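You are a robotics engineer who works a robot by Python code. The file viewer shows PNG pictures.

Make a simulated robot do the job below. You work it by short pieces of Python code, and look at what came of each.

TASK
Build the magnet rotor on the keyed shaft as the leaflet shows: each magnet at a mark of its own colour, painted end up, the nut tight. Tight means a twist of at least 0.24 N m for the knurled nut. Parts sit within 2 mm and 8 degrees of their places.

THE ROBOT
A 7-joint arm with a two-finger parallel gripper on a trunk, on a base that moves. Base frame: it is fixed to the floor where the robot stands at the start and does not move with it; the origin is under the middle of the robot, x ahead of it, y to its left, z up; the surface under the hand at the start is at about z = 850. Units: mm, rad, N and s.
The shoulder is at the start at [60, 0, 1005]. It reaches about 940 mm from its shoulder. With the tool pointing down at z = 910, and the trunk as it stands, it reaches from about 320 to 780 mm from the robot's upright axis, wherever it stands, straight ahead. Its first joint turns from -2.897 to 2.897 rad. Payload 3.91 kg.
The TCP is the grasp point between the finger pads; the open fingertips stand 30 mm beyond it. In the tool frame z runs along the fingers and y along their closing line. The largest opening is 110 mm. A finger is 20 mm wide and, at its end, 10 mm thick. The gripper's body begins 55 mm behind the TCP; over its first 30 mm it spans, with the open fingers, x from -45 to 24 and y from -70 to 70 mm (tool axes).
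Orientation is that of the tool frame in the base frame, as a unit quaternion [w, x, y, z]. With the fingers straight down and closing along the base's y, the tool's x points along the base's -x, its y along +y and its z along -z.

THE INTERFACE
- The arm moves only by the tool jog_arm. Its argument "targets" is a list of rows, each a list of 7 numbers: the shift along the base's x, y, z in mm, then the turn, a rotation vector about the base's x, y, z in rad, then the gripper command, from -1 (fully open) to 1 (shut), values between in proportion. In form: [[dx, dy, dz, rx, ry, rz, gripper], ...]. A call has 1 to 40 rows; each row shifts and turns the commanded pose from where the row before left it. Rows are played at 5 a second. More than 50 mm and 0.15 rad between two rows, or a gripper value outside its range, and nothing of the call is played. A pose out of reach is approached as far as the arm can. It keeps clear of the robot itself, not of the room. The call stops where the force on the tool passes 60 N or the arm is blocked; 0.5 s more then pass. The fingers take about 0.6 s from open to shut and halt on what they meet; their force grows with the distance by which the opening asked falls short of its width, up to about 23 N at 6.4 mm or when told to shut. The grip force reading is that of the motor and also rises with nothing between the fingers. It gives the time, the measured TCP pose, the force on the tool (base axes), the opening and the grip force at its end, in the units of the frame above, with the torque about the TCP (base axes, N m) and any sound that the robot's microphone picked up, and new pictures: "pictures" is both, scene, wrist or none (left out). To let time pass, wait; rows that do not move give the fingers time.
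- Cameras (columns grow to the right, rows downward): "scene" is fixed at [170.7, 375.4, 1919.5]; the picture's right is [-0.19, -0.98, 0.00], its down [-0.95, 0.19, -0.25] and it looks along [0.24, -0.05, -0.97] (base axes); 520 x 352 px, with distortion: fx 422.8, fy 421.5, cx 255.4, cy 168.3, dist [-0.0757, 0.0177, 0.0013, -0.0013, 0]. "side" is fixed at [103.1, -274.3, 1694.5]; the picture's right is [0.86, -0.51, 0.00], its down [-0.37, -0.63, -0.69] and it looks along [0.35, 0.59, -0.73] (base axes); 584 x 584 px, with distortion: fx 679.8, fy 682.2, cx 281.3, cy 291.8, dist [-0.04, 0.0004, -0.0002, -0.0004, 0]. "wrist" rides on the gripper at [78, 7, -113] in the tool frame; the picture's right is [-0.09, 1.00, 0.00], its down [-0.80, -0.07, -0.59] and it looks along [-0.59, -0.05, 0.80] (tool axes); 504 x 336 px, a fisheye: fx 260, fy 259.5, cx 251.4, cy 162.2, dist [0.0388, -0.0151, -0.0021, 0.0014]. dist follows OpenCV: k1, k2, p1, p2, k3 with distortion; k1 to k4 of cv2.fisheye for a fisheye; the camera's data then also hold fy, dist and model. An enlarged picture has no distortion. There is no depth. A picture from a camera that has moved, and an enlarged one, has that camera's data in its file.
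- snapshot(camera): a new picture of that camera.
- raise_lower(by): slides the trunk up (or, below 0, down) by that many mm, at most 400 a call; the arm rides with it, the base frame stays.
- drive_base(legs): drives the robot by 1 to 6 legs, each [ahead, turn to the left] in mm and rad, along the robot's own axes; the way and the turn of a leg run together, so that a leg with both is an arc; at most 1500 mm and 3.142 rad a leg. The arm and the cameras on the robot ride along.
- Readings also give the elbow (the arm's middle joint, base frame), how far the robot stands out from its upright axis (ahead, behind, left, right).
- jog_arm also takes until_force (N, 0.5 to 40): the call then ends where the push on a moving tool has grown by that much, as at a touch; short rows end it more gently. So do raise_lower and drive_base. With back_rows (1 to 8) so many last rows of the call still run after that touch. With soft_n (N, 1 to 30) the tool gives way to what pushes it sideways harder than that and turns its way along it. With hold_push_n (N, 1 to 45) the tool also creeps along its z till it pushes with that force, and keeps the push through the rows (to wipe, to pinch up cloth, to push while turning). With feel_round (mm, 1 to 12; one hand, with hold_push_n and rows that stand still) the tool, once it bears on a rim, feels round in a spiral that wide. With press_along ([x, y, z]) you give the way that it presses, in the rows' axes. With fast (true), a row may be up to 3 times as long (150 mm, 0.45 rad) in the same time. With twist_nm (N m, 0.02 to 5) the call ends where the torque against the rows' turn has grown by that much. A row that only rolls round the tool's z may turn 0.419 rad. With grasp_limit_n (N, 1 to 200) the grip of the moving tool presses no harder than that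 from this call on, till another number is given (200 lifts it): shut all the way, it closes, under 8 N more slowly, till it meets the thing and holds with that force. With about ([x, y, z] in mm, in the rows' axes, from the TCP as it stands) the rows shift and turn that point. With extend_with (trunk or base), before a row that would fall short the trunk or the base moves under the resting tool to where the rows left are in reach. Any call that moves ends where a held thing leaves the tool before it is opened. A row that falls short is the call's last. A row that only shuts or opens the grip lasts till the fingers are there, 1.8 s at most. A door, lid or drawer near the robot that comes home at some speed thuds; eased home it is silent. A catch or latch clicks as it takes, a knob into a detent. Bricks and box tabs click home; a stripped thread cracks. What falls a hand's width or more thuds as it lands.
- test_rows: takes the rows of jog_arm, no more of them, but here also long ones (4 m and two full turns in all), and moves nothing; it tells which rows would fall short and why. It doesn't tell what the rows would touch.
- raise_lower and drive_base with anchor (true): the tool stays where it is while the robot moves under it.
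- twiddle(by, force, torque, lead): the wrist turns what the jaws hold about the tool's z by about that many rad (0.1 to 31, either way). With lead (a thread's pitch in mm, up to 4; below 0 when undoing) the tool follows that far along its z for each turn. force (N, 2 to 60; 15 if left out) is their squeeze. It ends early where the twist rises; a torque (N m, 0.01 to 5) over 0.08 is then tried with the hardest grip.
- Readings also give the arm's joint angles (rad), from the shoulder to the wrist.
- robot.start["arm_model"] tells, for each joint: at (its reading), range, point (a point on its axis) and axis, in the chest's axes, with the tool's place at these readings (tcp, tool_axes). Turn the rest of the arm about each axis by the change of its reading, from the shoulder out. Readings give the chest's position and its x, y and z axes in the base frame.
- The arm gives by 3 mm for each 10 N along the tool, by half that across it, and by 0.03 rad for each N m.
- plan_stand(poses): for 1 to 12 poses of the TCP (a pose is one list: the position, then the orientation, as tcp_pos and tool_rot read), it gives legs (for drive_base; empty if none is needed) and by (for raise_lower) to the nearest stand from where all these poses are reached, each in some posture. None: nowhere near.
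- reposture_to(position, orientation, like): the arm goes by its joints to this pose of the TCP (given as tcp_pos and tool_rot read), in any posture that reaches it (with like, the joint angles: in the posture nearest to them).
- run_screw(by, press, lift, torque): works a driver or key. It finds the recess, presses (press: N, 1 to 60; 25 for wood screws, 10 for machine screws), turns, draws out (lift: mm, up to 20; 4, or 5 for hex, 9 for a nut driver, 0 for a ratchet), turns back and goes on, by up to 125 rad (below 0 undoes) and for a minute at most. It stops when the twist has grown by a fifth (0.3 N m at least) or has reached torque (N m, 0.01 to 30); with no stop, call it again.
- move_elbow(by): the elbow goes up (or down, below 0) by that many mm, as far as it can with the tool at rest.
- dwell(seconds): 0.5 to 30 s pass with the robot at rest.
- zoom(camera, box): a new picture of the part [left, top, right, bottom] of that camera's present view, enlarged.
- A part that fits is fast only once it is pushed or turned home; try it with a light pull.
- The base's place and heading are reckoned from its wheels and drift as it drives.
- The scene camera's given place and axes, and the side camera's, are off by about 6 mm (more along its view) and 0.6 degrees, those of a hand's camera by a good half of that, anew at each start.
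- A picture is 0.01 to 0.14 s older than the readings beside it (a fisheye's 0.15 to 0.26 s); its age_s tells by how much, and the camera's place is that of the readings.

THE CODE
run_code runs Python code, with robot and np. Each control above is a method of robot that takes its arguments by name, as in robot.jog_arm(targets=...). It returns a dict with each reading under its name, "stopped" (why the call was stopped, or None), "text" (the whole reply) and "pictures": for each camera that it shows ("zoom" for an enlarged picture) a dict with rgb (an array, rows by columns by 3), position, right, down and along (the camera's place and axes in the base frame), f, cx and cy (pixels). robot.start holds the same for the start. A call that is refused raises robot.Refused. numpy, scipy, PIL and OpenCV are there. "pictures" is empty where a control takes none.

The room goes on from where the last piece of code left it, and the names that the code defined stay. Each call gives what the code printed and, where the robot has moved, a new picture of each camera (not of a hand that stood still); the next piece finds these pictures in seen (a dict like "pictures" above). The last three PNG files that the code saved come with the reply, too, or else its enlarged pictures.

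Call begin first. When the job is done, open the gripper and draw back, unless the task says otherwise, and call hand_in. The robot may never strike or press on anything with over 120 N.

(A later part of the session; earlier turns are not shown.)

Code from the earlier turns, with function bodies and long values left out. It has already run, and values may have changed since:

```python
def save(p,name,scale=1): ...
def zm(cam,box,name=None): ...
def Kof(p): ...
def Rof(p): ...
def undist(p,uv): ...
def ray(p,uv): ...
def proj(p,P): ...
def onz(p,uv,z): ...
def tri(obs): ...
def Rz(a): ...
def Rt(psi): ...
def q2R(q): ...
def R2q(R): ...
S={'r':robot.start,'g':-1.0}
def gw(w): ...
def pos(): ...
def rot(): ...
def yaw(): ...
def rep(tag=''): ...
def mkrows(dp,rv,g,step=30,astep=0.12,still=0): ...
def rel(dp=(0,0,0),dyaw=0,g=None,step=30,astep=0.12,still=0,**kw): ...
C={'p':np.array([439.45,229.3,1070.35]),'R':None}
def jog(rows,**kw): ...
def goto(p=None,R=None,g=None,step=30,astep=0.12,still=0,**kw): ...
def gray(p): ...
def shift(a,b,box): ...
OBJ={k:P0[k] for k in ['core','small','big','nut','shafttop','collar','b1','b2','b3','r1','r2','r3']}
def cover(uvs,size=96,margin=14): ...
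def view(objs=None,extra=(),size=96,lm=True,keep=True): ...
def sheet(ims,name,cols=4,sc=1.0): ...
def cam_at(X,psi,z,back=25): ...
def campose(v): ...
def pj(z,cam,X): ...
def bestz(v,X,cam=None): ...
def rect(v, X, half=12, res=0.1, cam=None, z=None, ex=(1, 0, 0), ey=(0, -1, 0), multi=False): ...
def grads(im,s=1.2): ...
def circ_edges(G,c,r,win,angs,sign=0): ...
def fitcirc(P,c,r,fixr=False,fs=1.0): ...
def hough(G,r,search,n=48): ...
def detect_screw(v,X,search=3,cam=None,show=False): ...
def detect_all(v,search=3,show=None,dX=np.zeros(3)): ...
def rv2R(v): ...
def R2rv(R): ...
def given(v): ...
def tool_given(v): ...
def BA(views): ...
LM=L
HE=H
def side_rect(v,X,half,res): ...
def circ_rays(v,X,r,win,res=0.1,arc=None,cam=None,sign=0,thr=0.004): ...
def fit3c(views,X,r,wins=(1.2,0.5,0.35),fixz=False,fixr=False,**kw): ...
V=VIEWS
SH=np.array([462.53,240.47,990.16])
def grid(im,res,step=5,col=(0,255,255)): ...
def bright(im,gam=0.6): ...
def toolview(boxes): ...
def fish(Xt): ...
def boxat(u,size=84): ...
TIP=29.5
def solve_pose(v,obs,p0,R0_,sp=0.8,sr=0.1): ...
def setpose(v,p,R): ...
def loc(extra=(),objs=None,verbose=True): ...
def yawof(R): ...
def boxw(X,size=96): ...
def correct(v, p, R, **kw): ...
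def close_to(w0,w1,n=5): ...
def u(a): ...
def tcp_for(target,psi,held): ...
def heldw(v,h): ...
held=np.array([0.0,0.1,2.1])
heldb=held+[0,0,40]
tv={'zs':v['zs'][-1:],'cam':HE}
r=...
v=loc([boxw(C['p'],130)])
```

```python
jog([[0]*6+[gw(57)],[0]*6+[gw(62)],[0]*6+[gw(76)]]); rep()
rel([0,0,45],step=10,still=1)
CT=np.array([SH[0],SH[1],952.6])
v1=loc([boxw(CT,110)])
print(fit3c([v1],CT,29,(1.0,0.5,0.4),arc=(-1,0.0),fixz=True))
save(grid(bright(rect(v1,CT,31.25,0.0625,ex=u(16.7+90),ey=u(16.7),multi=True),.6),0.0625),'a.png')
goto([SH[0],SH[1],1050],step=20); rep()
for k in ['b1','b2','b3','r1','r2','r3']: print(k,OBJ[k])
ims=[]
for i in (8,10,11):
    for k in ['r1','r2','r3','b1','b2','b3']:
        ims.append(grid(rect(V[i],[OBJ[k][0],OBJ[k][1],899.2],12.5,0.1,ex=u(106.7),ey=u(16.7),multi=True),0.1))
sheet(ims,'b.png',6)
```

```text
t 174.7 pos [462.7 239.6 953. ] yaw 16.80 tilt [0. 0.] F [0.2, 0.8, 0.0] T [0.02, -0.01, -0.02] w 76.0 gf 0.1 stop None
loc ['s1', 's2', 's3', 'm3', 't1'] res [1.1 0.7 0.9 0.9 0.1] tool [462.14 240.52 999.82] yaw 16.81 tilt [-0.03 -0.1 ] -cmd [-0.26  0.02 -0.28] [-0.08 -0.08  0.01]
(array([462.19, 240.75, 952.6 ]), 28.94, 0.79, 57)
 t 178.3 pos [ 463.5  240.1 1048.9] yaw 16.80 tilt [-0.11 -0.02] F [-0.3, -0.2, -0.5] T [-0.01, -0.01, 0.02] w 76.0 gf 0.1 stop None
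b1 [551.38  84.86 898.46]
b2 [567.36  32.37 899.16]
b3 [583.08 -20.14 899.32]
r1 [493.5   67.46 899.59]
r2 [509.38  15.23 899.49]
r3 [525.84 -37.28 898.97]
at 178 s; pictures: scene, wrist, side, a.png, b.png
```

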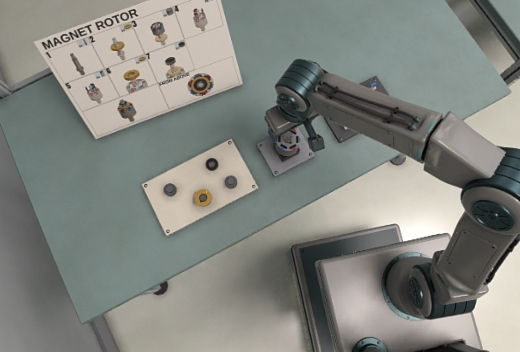

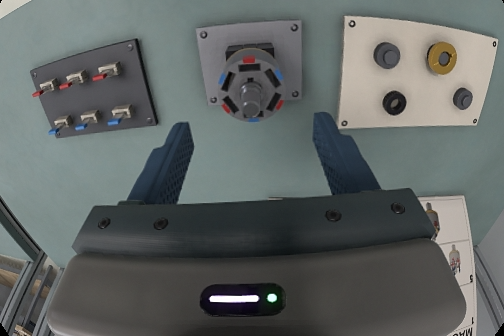

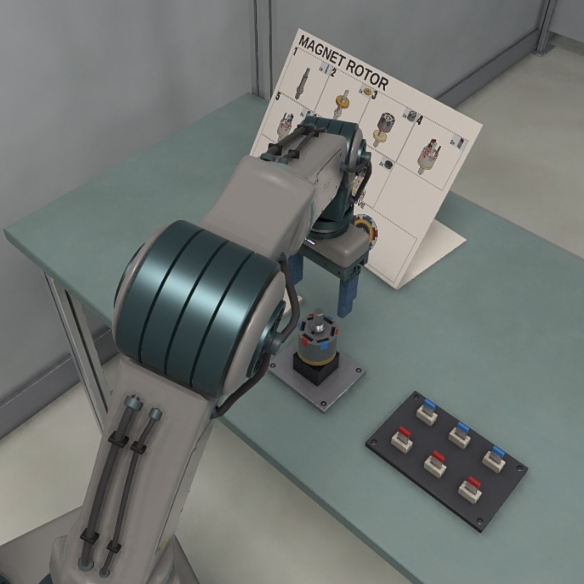

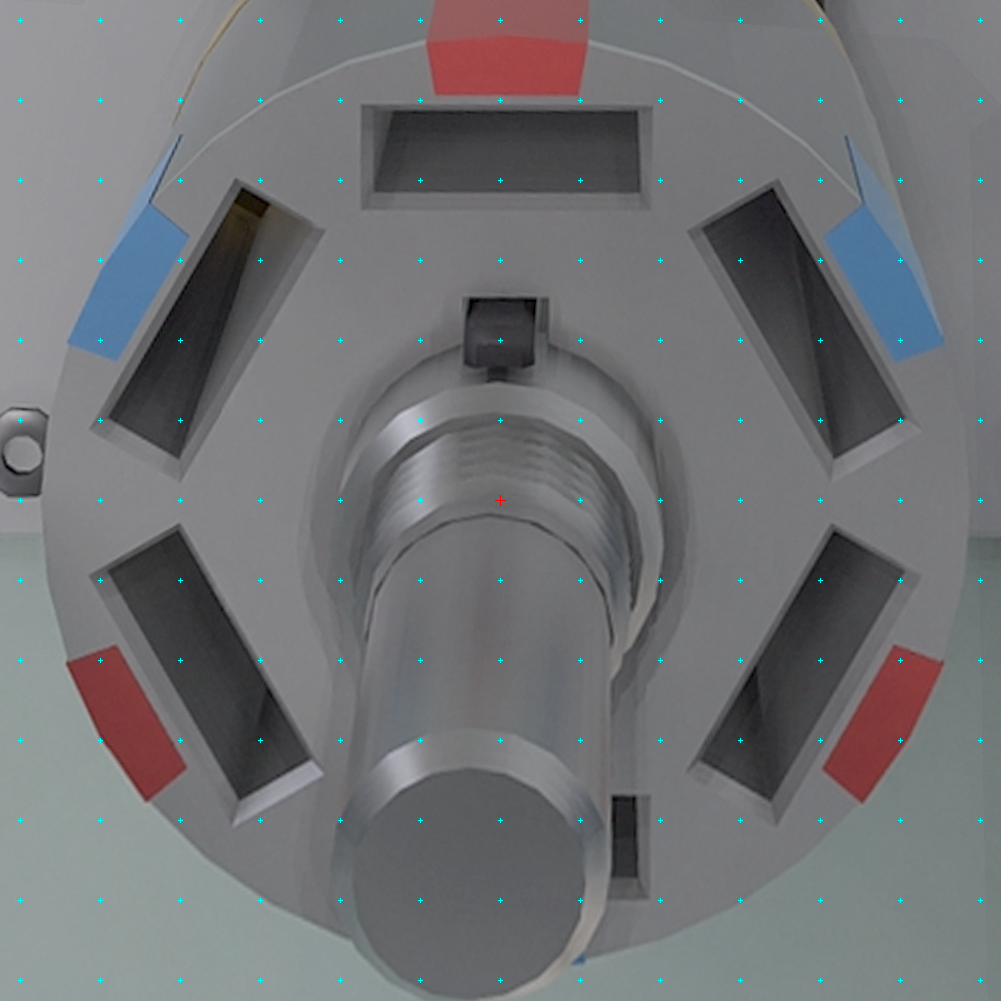

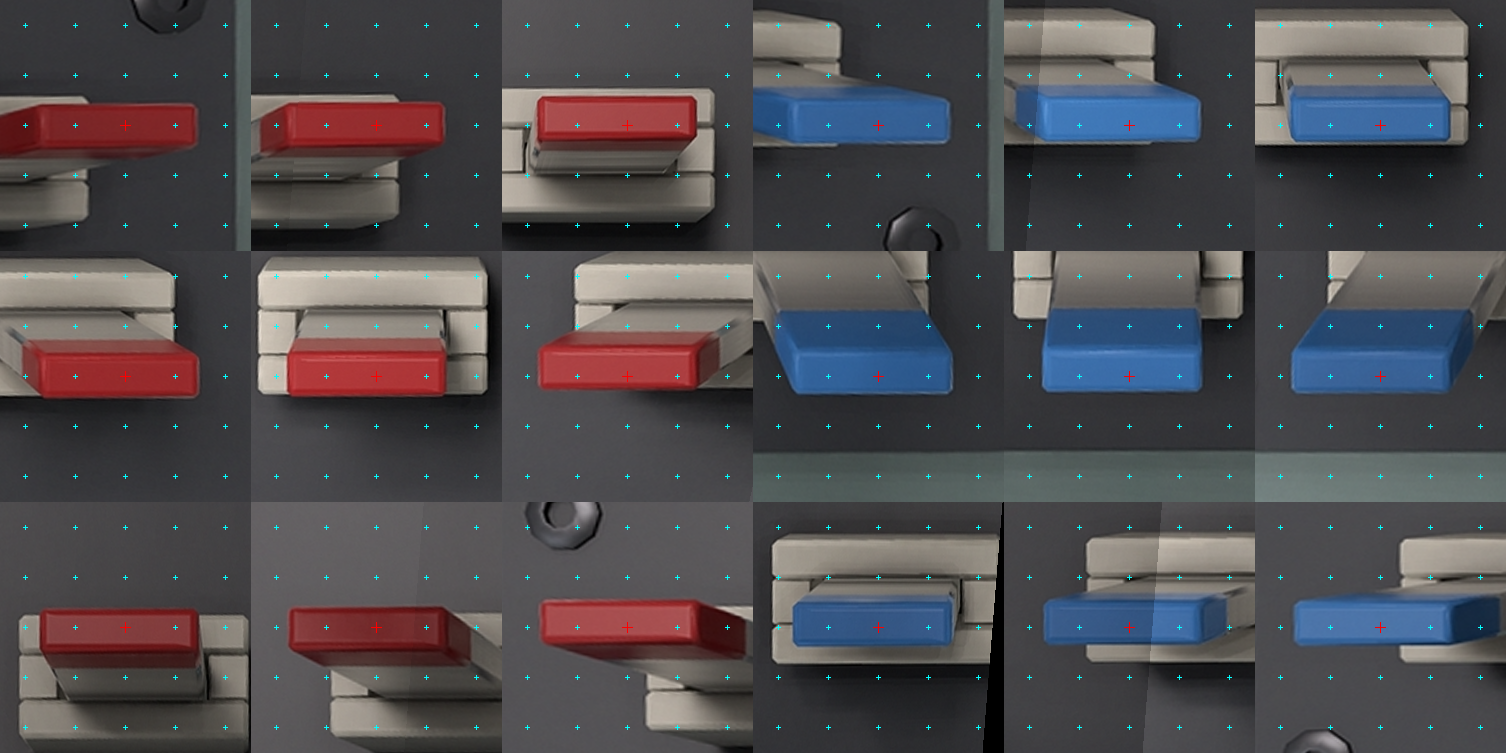

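```python
CC=np.r_[(CT+0.36*u(106.7)+0.0*u(16.7))[:2],952.6]; print(CC)
PC=np.mean([LM[k] for k in('m0','m1','m2','m3')],0)
MAG={}
for j,s in enumerate((55,0,-55)):
    MAG['r%d'%(j+1)]=np.r_[(PC+s*u(106.7)-30.1*u(16.7))[:2],899.3]; MAG['b%d'%(j+1)]=np.r_[(PC+s*u(106.7)+30*u(16.7))[:2],899.3]
GD=11
def mag_approach(k):
    X=MAG[k]
    goto([C['p'][0],C['p'][1],max(1050,C['p'][2])])
    goto([X[0],X[1],1050],16.7,g=gw(30)); goto([X[0],X[1],945],step=25,still=2)
    v=loc([boxw(X,84)])
    correct(v,[X[0],X[1],936],None or C['R']@C['R'].T@v['tool'][1],step=15,still=1)
    zt=X[2]-GD+TIP
    r=rel([0,0,zt-936],step=3,until_force=4,still=2); rep()
    v=loc([boxw(X,84)])
    print('magnet in tool',v['tool'][1].T@(X-v['tool'][0]))
    return v
v=mag_approach('r1')
sheet([v['zs'][-1],grid(rect(v,MAG['r1'],12.5,0.05,ex=u(106.7),ey=u(16.7),multi=True),0.05)],'a.png')
```

```text
[462.43 240.81 952.6 ]
loc ['s0', 's1', 'm1', 'm3'] res [0.8 0.6 0.9 1.4] tool [493.92  67.43 944.28] yaw 16.88 tilt [ 0.01 -0.02] -cmd [ 0.11  0.49 -0.72] [-0.02 -0.01  0.18]
 t 184.9 pos [494.1  66.8 916.4] yaw 16.80 tilt [ 0.02 -0.11] F [0.5, -0.6, -0.7] T [0.02, -0.04, -0.01] w 29.7 gf 0.0 stop None
loc ['s0', 's1', 'm1', 'm3'] res [0.4 0.5 0.3 0.2] tool [494.12  66.99 916.54] yaw 16.90 tilt [-0.04 -0.05] -cmd [ 0.42  0.53 -1.98] [-0.05  0.04  0.2 ]
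magnet in tool [ 0.29  0.06 17.24]
at 185 s; pictures: scene, wrist, side, a.png
```

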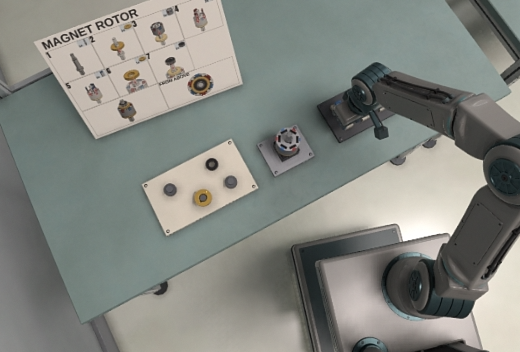

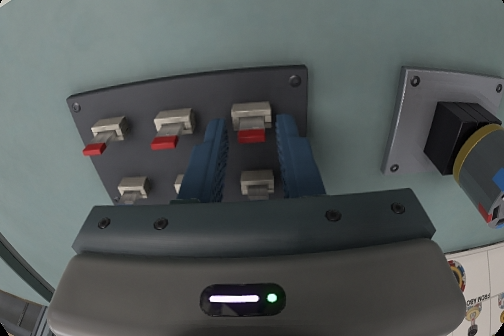

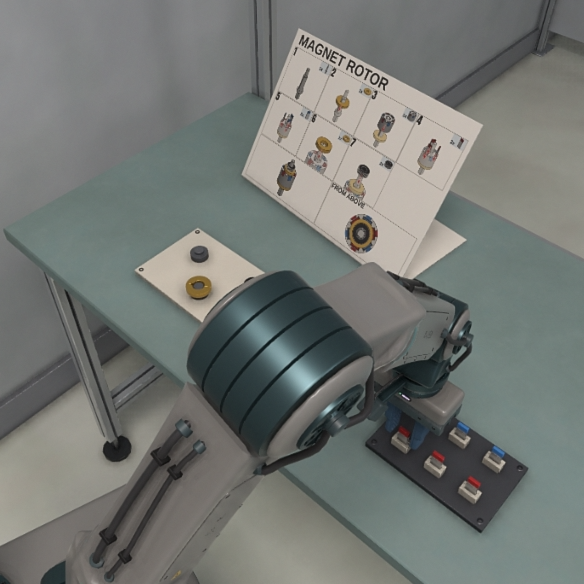

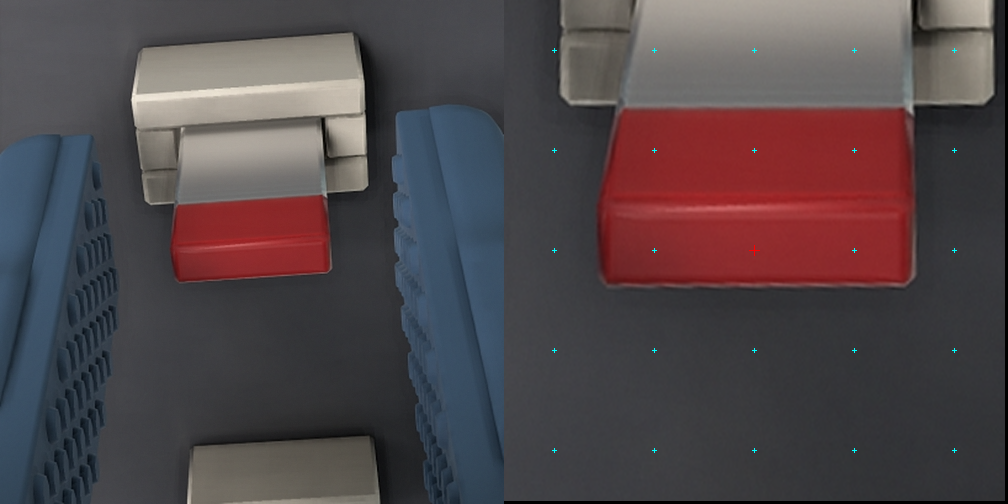

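```python
def mag_grab():
    jog([[0]*6+[gw(20)]]); jog([[0]*6+[gw(15)]]); jog([[0]*6+[1]]*3); rep()
    r=rel([0,0,20],step=3,until_force=8); rep()
    rel([0,0,25],step=8,still=2); rep()
zt_=(v['tool'][1].T@(MAG['r1']-v['tool'][0]))[2]
mag_grab()
tv=toolview([boxat(fish([0,0,35]),84)])
sheet([tv['zs'][0],grid(bright(rect(tv,[0,0,zt_],12.5,0.05,ex=(0,1,0),ey=(-1,0,0),multi=True)),0.05),grid(bright(rect(tv,[2,0,zt_+20],25,0.1,ex=(0,1,0),ey=(0,0,1),multi=True)),0.1)],'a.png')
sd=robot.start['pictures']['side']; uu=proj(sd,C['p']-[0,0,35]); z=zm('side',[int(uu[0]-48),int(uu[1]-48),int(uu[0]+48),int(uu[1]+48)],'b.png')
```

```text
t 187.4 pos [493.9  67.1 917.3] yaw 16.80 tilt [ 0.02 -0.11] F [-0.1, 0.1, -0.6] T [0.02, -0.01, 0.01] w 15.0 gf 23.1 stop None
 t 189.3 pos [494.4  67.  938.3] yaw 16.80 tilt [ 0.02 -0.11] F [0.0, 0.1, -1.0] T [0.02, 0.01, -0.03] w 15.0 gf 22.8 stop None
 t 190.6 pos [493.2  66.9 962.3] yaw 16.80 tilt [ 0.02 -0.11] F [0.0, 1.1, -0.2] T [0.04, 0.01, -0.03] w 15.0 gf 23.4 stop None
at 191 s; pictures: scene, wrist, side, a.png, b.png
```

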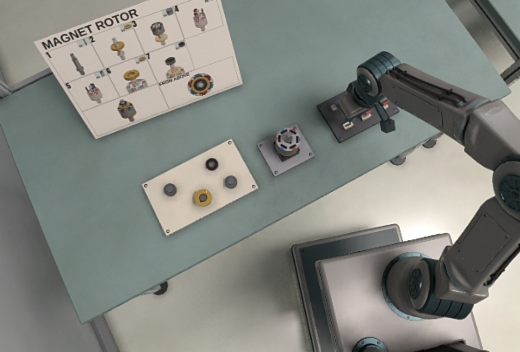

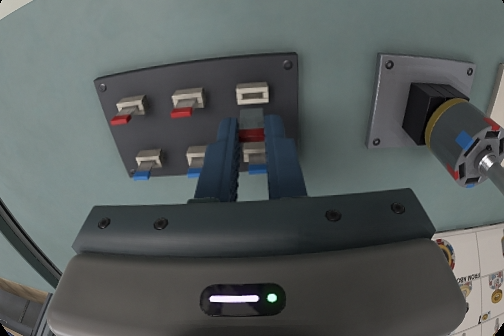

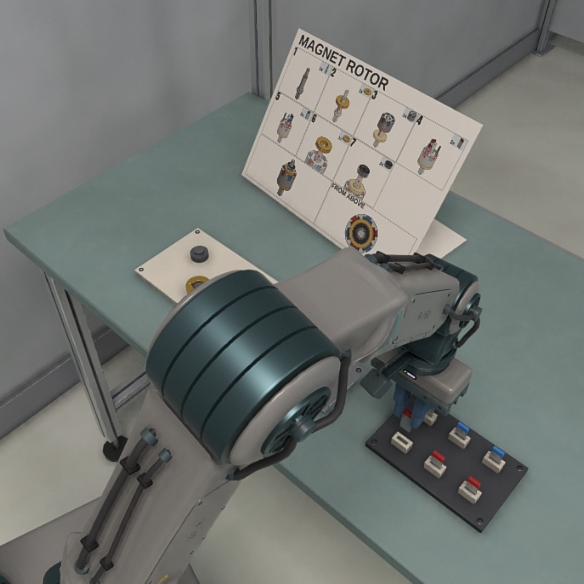

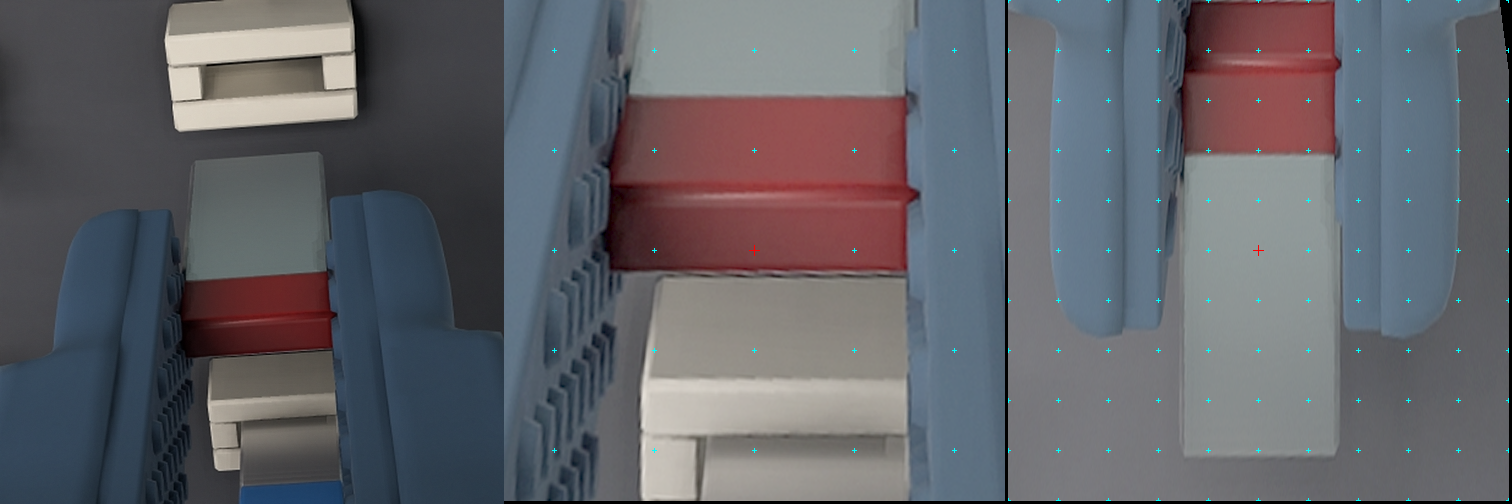

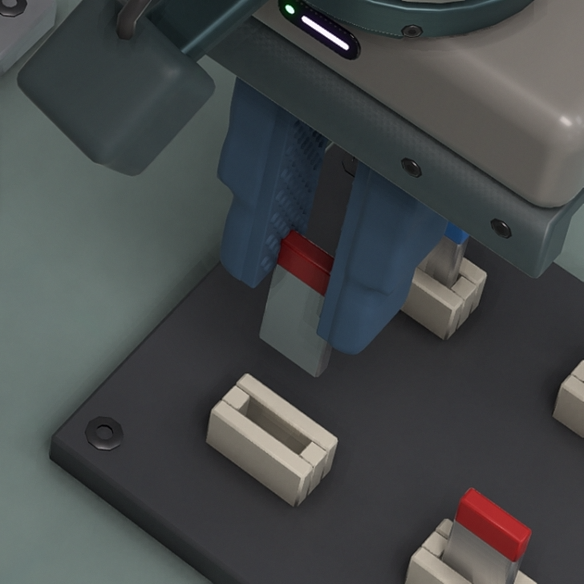

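```python
def slot(th): return CC+21.5*u(th)
def turn_to(p,psi,**kw):
    # go by the explicit yaw path so that the wrist does not wind the wrong way
    cur=S.get('psi',None); y=yawof(C['R'])
    cur=y if cur is None else y+360*round((cur-y)/360)
    n=int(max(1,np.ceil(abs(psi-cur)/120))); p0=C['p'].copy()
    for i in range(1,n+1): r=goto(p0+(np.array(p)-p0)*i/n,cur+(psi-cur)*i/n,**kw)
    S['psi']=psi; return r
def mag_hover(th,psi,hb):
    goto([C['p'][0],C['p'][1],1062])
    tg=tcp_for(slot(th)+[0,0,3.5],psi,hb)
    turn_to([tg[0],tg[1],1062],psi)
    goto(tg+[0,0,14],step=10,still=2); rep()
    v=loc([boxw(slot(th),84)]); e=heldw(v,hb)-slot(th); print('err',e)
    r=rel([-e[0],-e[1],0]); r=rel([0,0,2.5-e[2]],step=2,until_force=3,still=2); rep()
    return mag_look(th,hb)
def mag_look(th,hb,name='a.png'):
    v=loc([boxw(slot(th),84)]); e=heldw(v,hb)-slot(th); print('err radial %.2f tang %.2f z %.2f'%(e@u(th),e@u(th-90),e[2]), 'F',S['r']['mean force'])
    tv={'zs':v['zs'][-1:],'cam':HE}
    sheet([bright(v['zs'][-1]['rgb'],.7),grid(bright(rect(v,slot(th),12.5,0.05,ex=u(th-90),ey=-u(th),multi=True)),0.05),grid(bright(rect(tv,[2,0,zt_+20],25,0.1,ex=(0,1,0),ey=(0,0,1),multi=True)),0.1)],name)
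    S['e']=e
    return v
hb=np.array([0.85,0.3,56.1]); S['psi']=16.7
v=mag_hover(196.7,16.7,hb)
```

```text
t 194.9 pos [ 443.3  235.4 1025.8] yaw 16.80 tilt [0.19 0.26] F [-0.5, 0.2, 0.1] T [0.02, 0.0, -0.01] w 15.0 gf 23.6 stop None
loc ['s0', 's1', 's2', 's3', 'm0', 'm1', 't0', 't1'] res [1.2 0.5 0.4 0.1 0.8 0.9 0.2 1. ] tool [ 442.93  235.02 1025.18] yaw 16.83 tilt [0.05 0.22] -cmd [ 0.2   0.42 -1.02] [ 0.22 -0.05  0.13]
err [ 0.25  0.64 16.48]
 t 198.1 pos [ 442.3  234.5 1011.5] yaw 16.80 tilt [0.19 0.26] F [0.5, -0.6, 0.2] T [-0.02, -0.01, 0.0] w 15.0 gf 22.4 stop None
loc ['s0', 's1', 's2', 's3', 'm1', 't0', 't1'] res [0.7 0.2 0.1 0.2 0.5 0.6 0.2] tool [ 442.43  234.71 1011.14] yaw 16.85 tilt [0.14 0.24] -cmd [-0.05  0.75 -1.08] [ 0.24 -0.14  0.15]
err radial 0.06 tang 0.38 z 2.44 F [0.36, 0.18, -0.44]
at 199 s; pictures: scene, wrist, side, a.png
```

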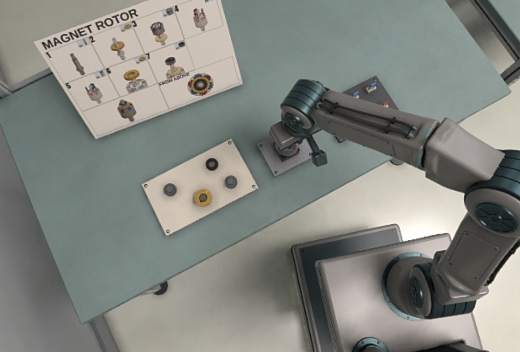

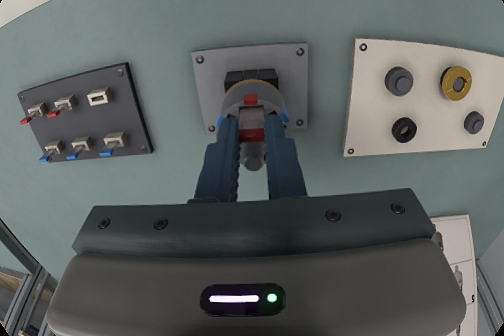

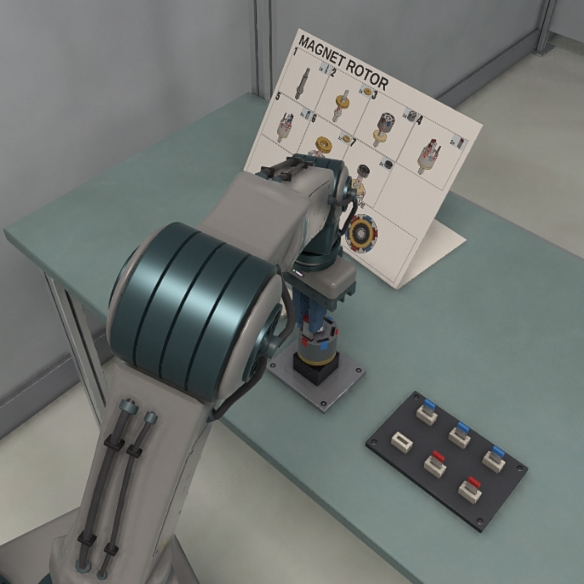

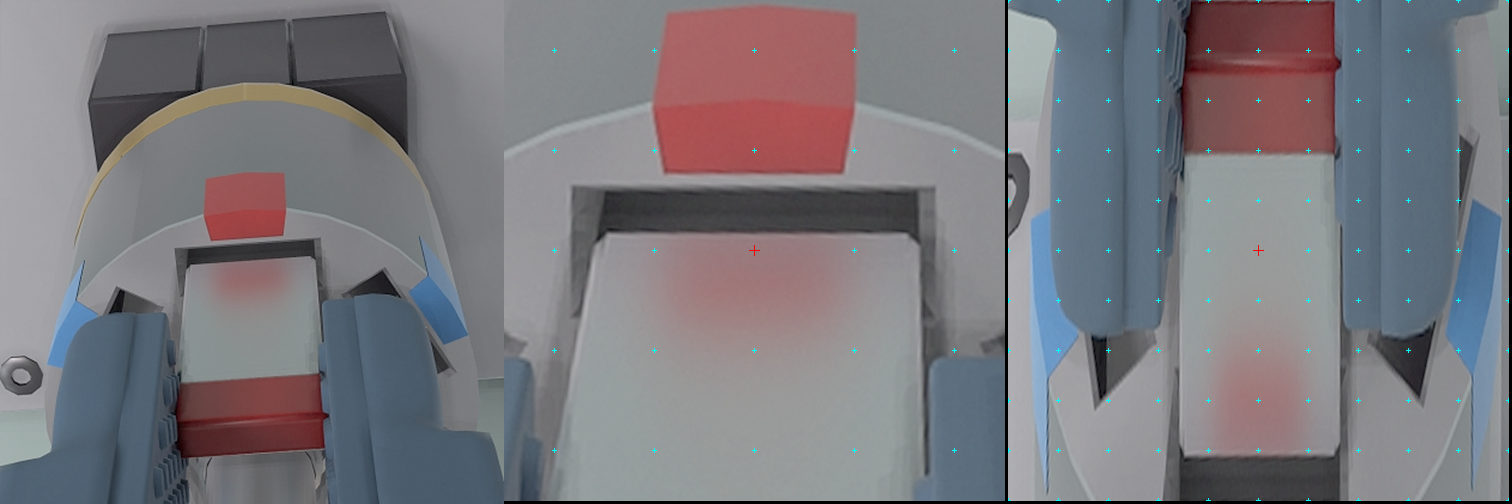

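```python
def mag_insert(th,hb):
    e=S['e']; z0=S['v']['tool'][0][2]
    rel([-e[0],-e[1],0],still=1)
    r=rel([0,0,-7],step=0.7,until_force=3,still=2); rep()
    if not r['stopped']:
        r=rel([0,0,984.0-z0+7],step=1.5,until_force=4,still=2); rep()
    v=mag_look(th,hb)
    return r['stopped'] is None
ok=mag_insert(196.7,hb)
```

```text
t 201.7 pos [ 442.7  234.6 1003.9] yaw 16.80 tilt [0.19 0.26] F [-0.5, -0.1, 0.5] T [-0.04, 0.03, 0.02] w 15.0 gf 23.3 stop None
 t 205.1 pos [443.  232.7 984. ] yaw 16.80 tilt [0.19 0.26] F [0.1, -0.6, 0.0] T [0.0, 0.0, 0.01] w 15.0 gf 23.1 stop None
loc ['s0', 's1', 's2', 's3', 'm0', 'm3', 't0', 't1'] res [0.7 0.6 0.5 1.4 0.4 1.  0.4 0.6] tool [442.47 234.04 984.19] yaw 16.82 tilt [0.09 0.24] -cmd [-0.18  0.43 -0.89] [ 0.24 -0.09  0.12]
err radial 0.26 tang -0.25 z -24.51 F [0.0, 0.13, -0.42]
at 206 s; pictures: scene, wrist, side, a.png
```

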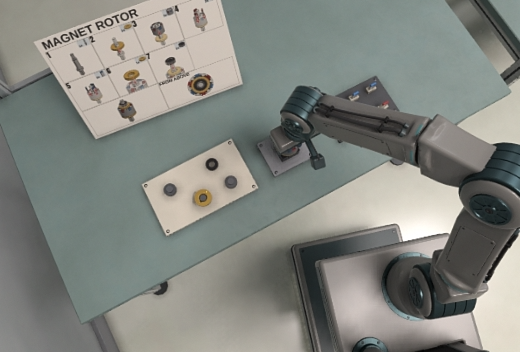

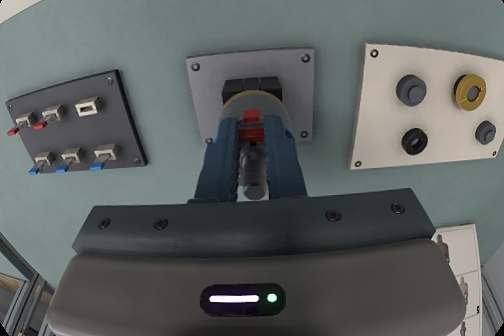

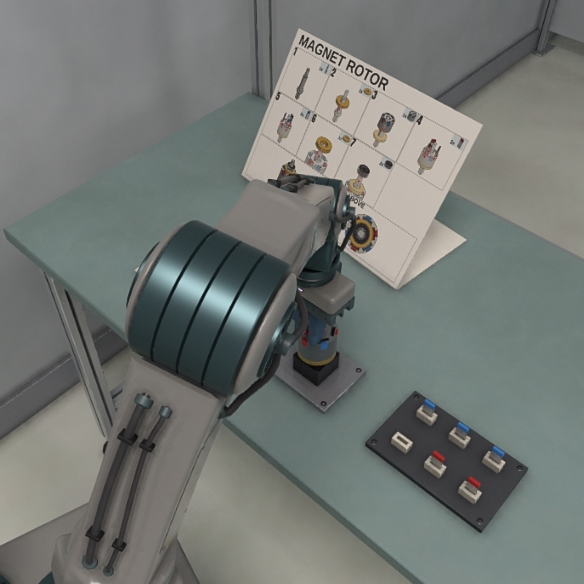

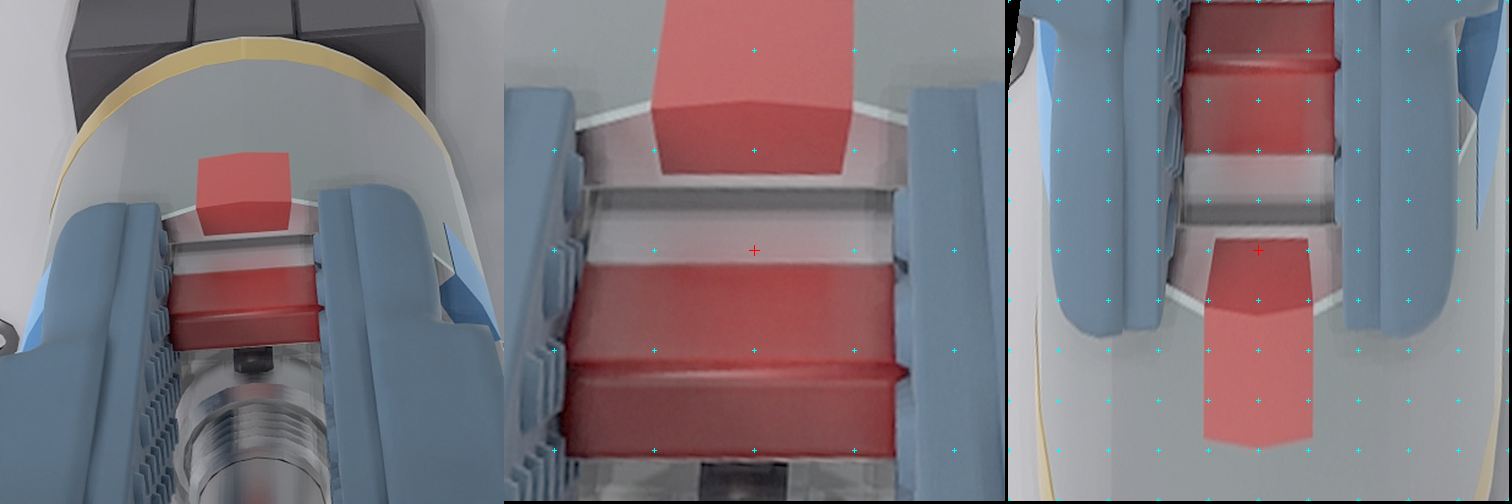

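```python
def mag_release(th,name='a.png'):
    jog([[0]*6+[gw(14)],[0]*6+[gw(18)],[0]*6+[gw(24)],[0]*6+[gw(30)]]); rep(); print(S['r'].get('sound'),[l for l in S['r']['text'].split('\n') if 'sound' in l or 'hear' in l])
    rel([0,0,20],step=6,still=1)
    v=loc([boxw(slot(th),84)])
    sheet([bright(v['zs'][-1]['rgb'],.7),grid(bright(rect(v,slot(th),12.5,0.05,ex=u(th-90),ey=-u(th),multi=True)),0.05)],name)
mag_release(196.7)
```

```text
t 207.1 pos [443.2 232.9 984. ] yaw 16.80 tilt [0.21 0.15] F [0.5, -0.2, -1.3] T [0.01, 0.0, -0.02] w 30.2 gf 0.0 stop None
None []
loc ['s1', 's2', 's3', 'm3', 't0', 't1'] res [1.4 0.4 2.3 1.1 0.8 1.2] tool [ 442.51  234.26 1003.95] yaw 16.80 tilt [0.15 0.14] -cmd [-0.14  0.65 -1.13] [ 0.14 -0.15  0.1 ]
at 209 s; pictures: scene, wrist, side, a.png
```

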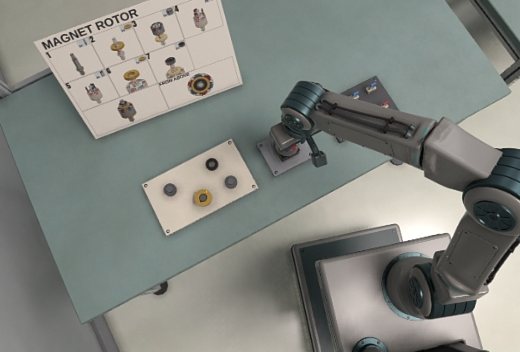

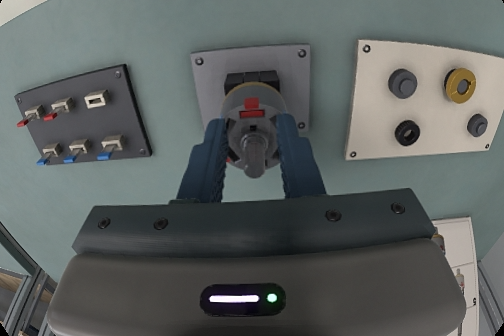

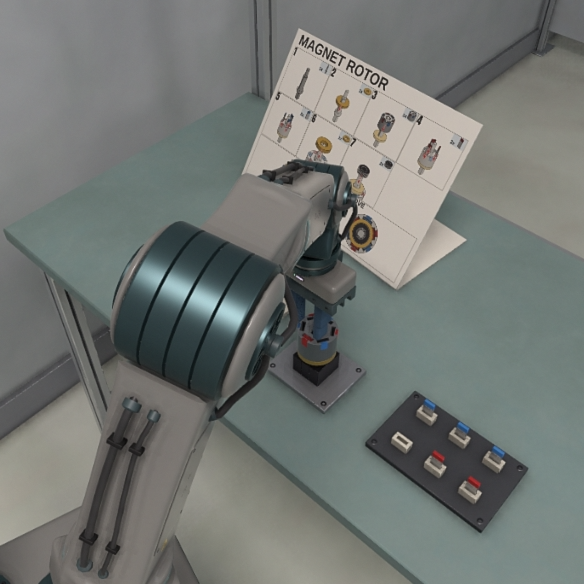

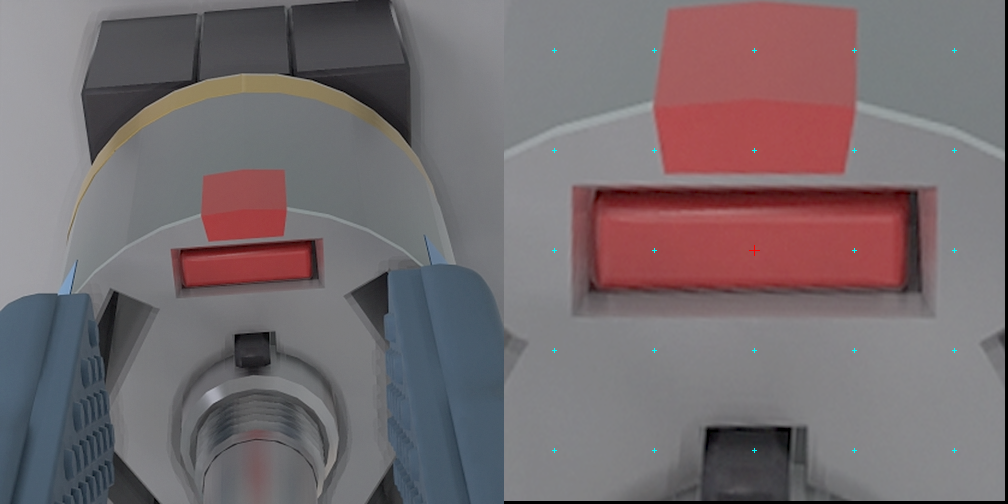

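```python
def mag_approach(k):
    X=MAG[k]
    goto([C['p'][0],C['p'][1],max(1050,C['p'][2])],step=15)
    turn_to([X[0],X[1],1050],16.7,g=gw(30)); goto([X[0],X[1],940],step=25,still=2)
    v=loc([boxw(X,84)]); e=v['tool'][0]-X
    assert np.linalg.norm(e[:2])<4
    rel([-e[0],-e[1],0])
    zt=X[2]-GD+TIP
    r=rel([0,0,zt-v['tool'][0][2]],step=3,until_force=4,still=2); rep()
    assert not r['stopped']
    v=loc([boxw(X,84)])
    m=v['tool'][1].T@(X-v['tool'][0]); print('magnet in tool',m)
    assert np.linalg.norm(m[:2])<2
    return v,m
def mag_pick(k):
    global zt_
    v,m=mag_approach(k); zt_=m[2]
    pre=grid(bright(rect({'zs':v['zs'][-1:],'cam':HE},[0,0,zt_],12.5,0.05,ex=(0,1,0),ey=(-1,0,0),multi=True)),0.05)
    mag_grab()
    tv=toolview([boxat(fish([0,0,35]),84)])
    sheet([pre,grid(bright(rect(tv,[0,0,zt_],12.5,0.05,ex=(0,1,0),ey=(-1,0,0),multi=True)),0.05),grid(bright(rect(tv,[2,0,zt_+20],25,0.1,ex=(0,1,0),ey=(0,0,1),multi=True)),0.1)],'a.png')
    return tv
def hb_from(row,colL,colR):
    # bottom edge as seen in the front-plane picture (x=2, 0.1 mm/px, centre 250) -> bottom centre in tool axes
    P=np.array([2,((colL+colR)/2-250)*0.1,zt_+20+(row-250)*0.1]); zb=zt_+38.9
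    Q=HE[0]+(P-HE[0])*(zb-0.2-HE[0][2])/(P[2]-HE[0][2])
    return np.array([Q[0]-1.9,Q[1],zb])
print(hb_from(457,175,331))
tv=mag_pick('r2')
```

```text
[ 1.    0.38 56.14]
loc ['s0', 's1', 'm0', 'm2', 'm3'] res [0.5 0.9 0.4 0.4 1.2] tool [509.7   14.93 940.  ] yaw 16.85 tilt [0.15 0.23] -cmd [ 0.09  0.67 -0.  ] [ 0.23 -0.15  0.15]
 t 216.7 pos [509.3  13.6 916.5] yaw 16.80 tilt [0.19 0.26] F [0.3, 0.4, -0.1] T [-0.01, 0.0, -0.02] w 30.2 gf 0.0 stop None
loc ['s0', 'm0', 'm1', 'm3'] res [1.5 1.8 0.2 0.7] tool [509.95  13.69 917.3 ] yaw 16.86 tilt [0.22 0.15] -cmd [ 0.42  0.09 -0.5 ] [ 0.15 -0.22  0.16]
magnet in tool [ 0.23  0.62 18.  ]
 t 219.4 pos [509.4  13.7 916.5] yaw 16.80 tilt [0.21 0.15] F [-0.7, 0.6, -0.5] T [-0.02, 0.04, -0.01] w 14.8 gf 22.5 stop None
 t 221.2 pos [508.8  14.5 938. ] yaw 16.91 tilt [0.21 0.15] F [0.5, -0.7, -0.2] T [-0.01, -0.01, 0.0] w 14.8 gf 23.1 stop None
 t 222.5 pos [510.3  14.4 962.6] yaw 16.80 tilt [0.21 0.15] F [-0.4, -0.9, 0.0] T [-0.02, -0.01, 0.01] w 14.8 gf 22.8 stop None
at 223 s; pictures: scene, wrist, side, a.png
```

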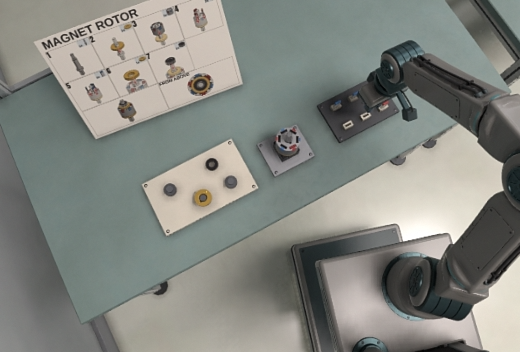

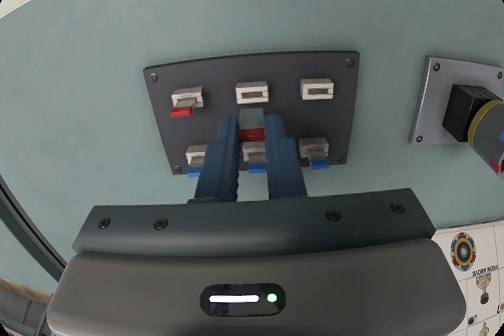

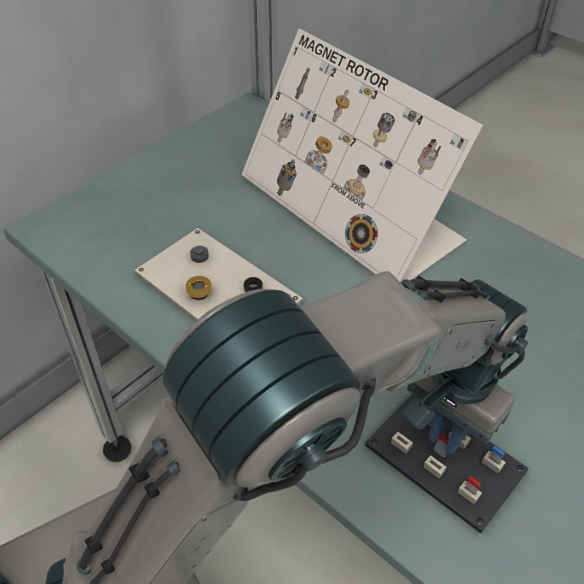

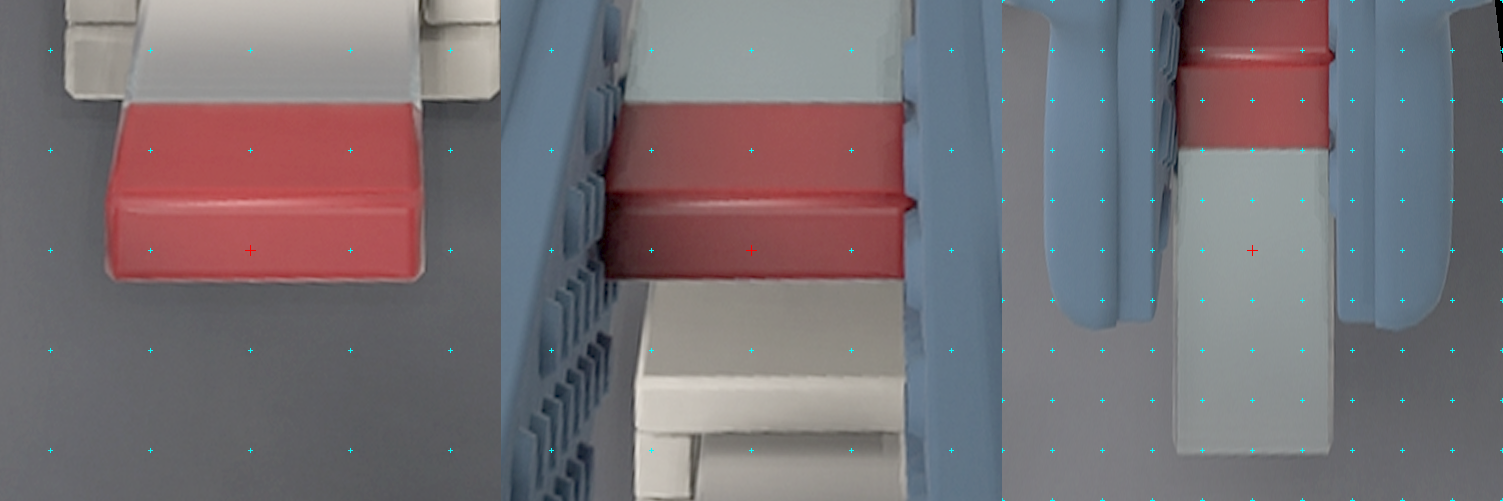

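```python
hb=hb_from(454,171,331); print(hb)
v=mag_hover(316.7,136.7,hb)
```

```text
[ 0.86  0.17 56.9 ]
 t 229.0 pos [ 477.9  227.6 1027. ] yaw 136.57 tilt [-0.28  0.23] F [0.9, 0.3, -0.7] T [0.03, 0.01, 0.03] w 14.8 gf 22.4 stop None
loc ['s0', 's1', 's2', 't0', 't1'] res [0.3 0.3 0.2 0.5 0.6] tool [ 477.32  227.11 1026.25] yaw 136.60 tilt [-0.16  0.04] -cmd [-0.23  0.33 -0.74] [ 0.04  0.16 -0.1 ]
err [-0.39  0.37 16.76]
 t 232.0 pos [ 478.   225.4 1012.6] yaw 136.57 tilt [-0.28  0.23] F [-0.1, 0.8, 1.3] T [0.01, -0.02, 0.01] w 14.8 gf 22.7 stop None
loc ['s0', 's1', 's2', 't0', 't1'] res [0.4 0.2 0.9 0.5 0.9] tool [ 478.15  226.61 1012.09] yaw 136.58 tilt [-0.23  0.06] -cmd [ 0.2   0.19 -0.65] [ 0.06  0.23 -0.12]
err radial 0.34 tang -0.17 z 2.59 F [0.02, -0.56, 0.0]
at 233 s; pictures: scene, wrist, side, a.png
```

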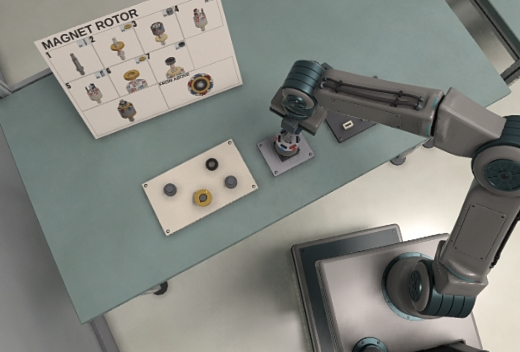

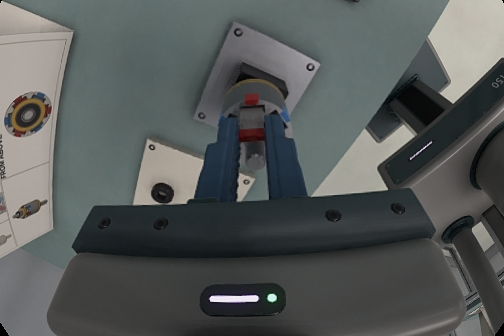

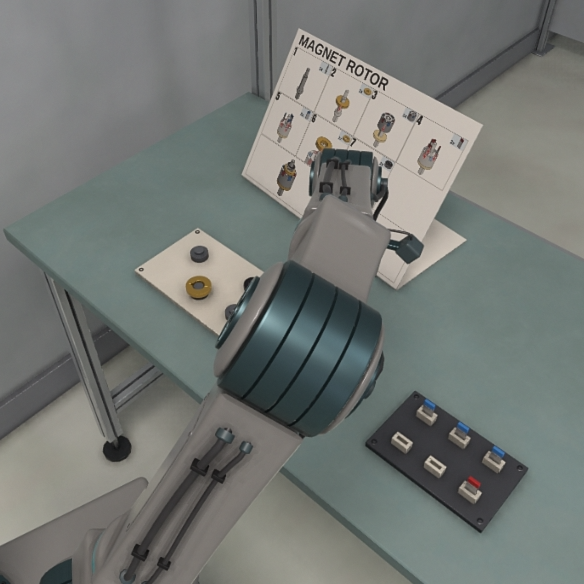

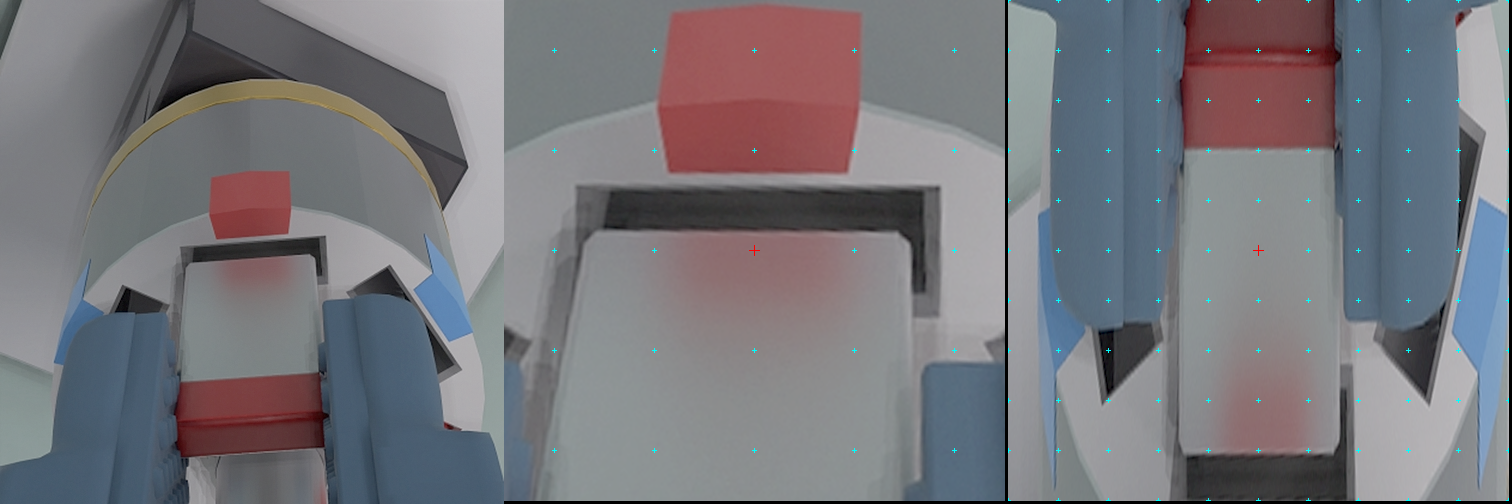

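```python
S['e']=S['e']-0.2*u(316.7-90)
ok=mag_insert(316.7,hb)
if ok and S['e'][2]<-20: mag_release(316.7,'b.png')
```

```text
t 235.6 pos [ 478.   225.9 1005.5] yaw 136.57 tilt [-0.28  0.23] F [0.4, 0.1, -0.5] T [0.0, -0.03, 0.02] w 14.8 gf 23.1 stop None
 t 239.2 pos [477.9 226.9 983.1] yaw 136.57 tilt [-0.28  0.23] F [0.0, -0.1, -0.5] T [0.01, -0.01, 0.0] w 14.8 gf 22.9 stop None
loc ['s0', 's1', 's2', 't0'] res [0.7 0.7 0.3 0.2] tool [477.89 226.69 983.53] yaw 136.61 tilt [-0.23  0.07] -cmd [ 0.44  0.31 -1.12] [ 0.07  0.23 -0.09]
err radial 0.09 tang -0.05 z -25.97 F [0.08, -0.14, 0.08]
 t 240.9 pos [478.4 226.4 984. ] yaw 136.57 tilt [-0.21  0.08] F [0.3, -0.3, -0.4] T [-0.01, 0.04, -0.01] w 30.2 gf 0.1 stop None
None []
loc ['s0', 's1', 's2', 't0', 't1'] res [0.7 0.3 1.3 0.7 0.8] tool [ 477.87  226.45 1003.57] yaw 136.59 tilt [-0.22  0.08] -cmd [ 0.42  0.07 -1.08] [ 0.08  0.22 -0.11]
at 243 s; pictures: scene, wrist, side, a.png, b.png
```

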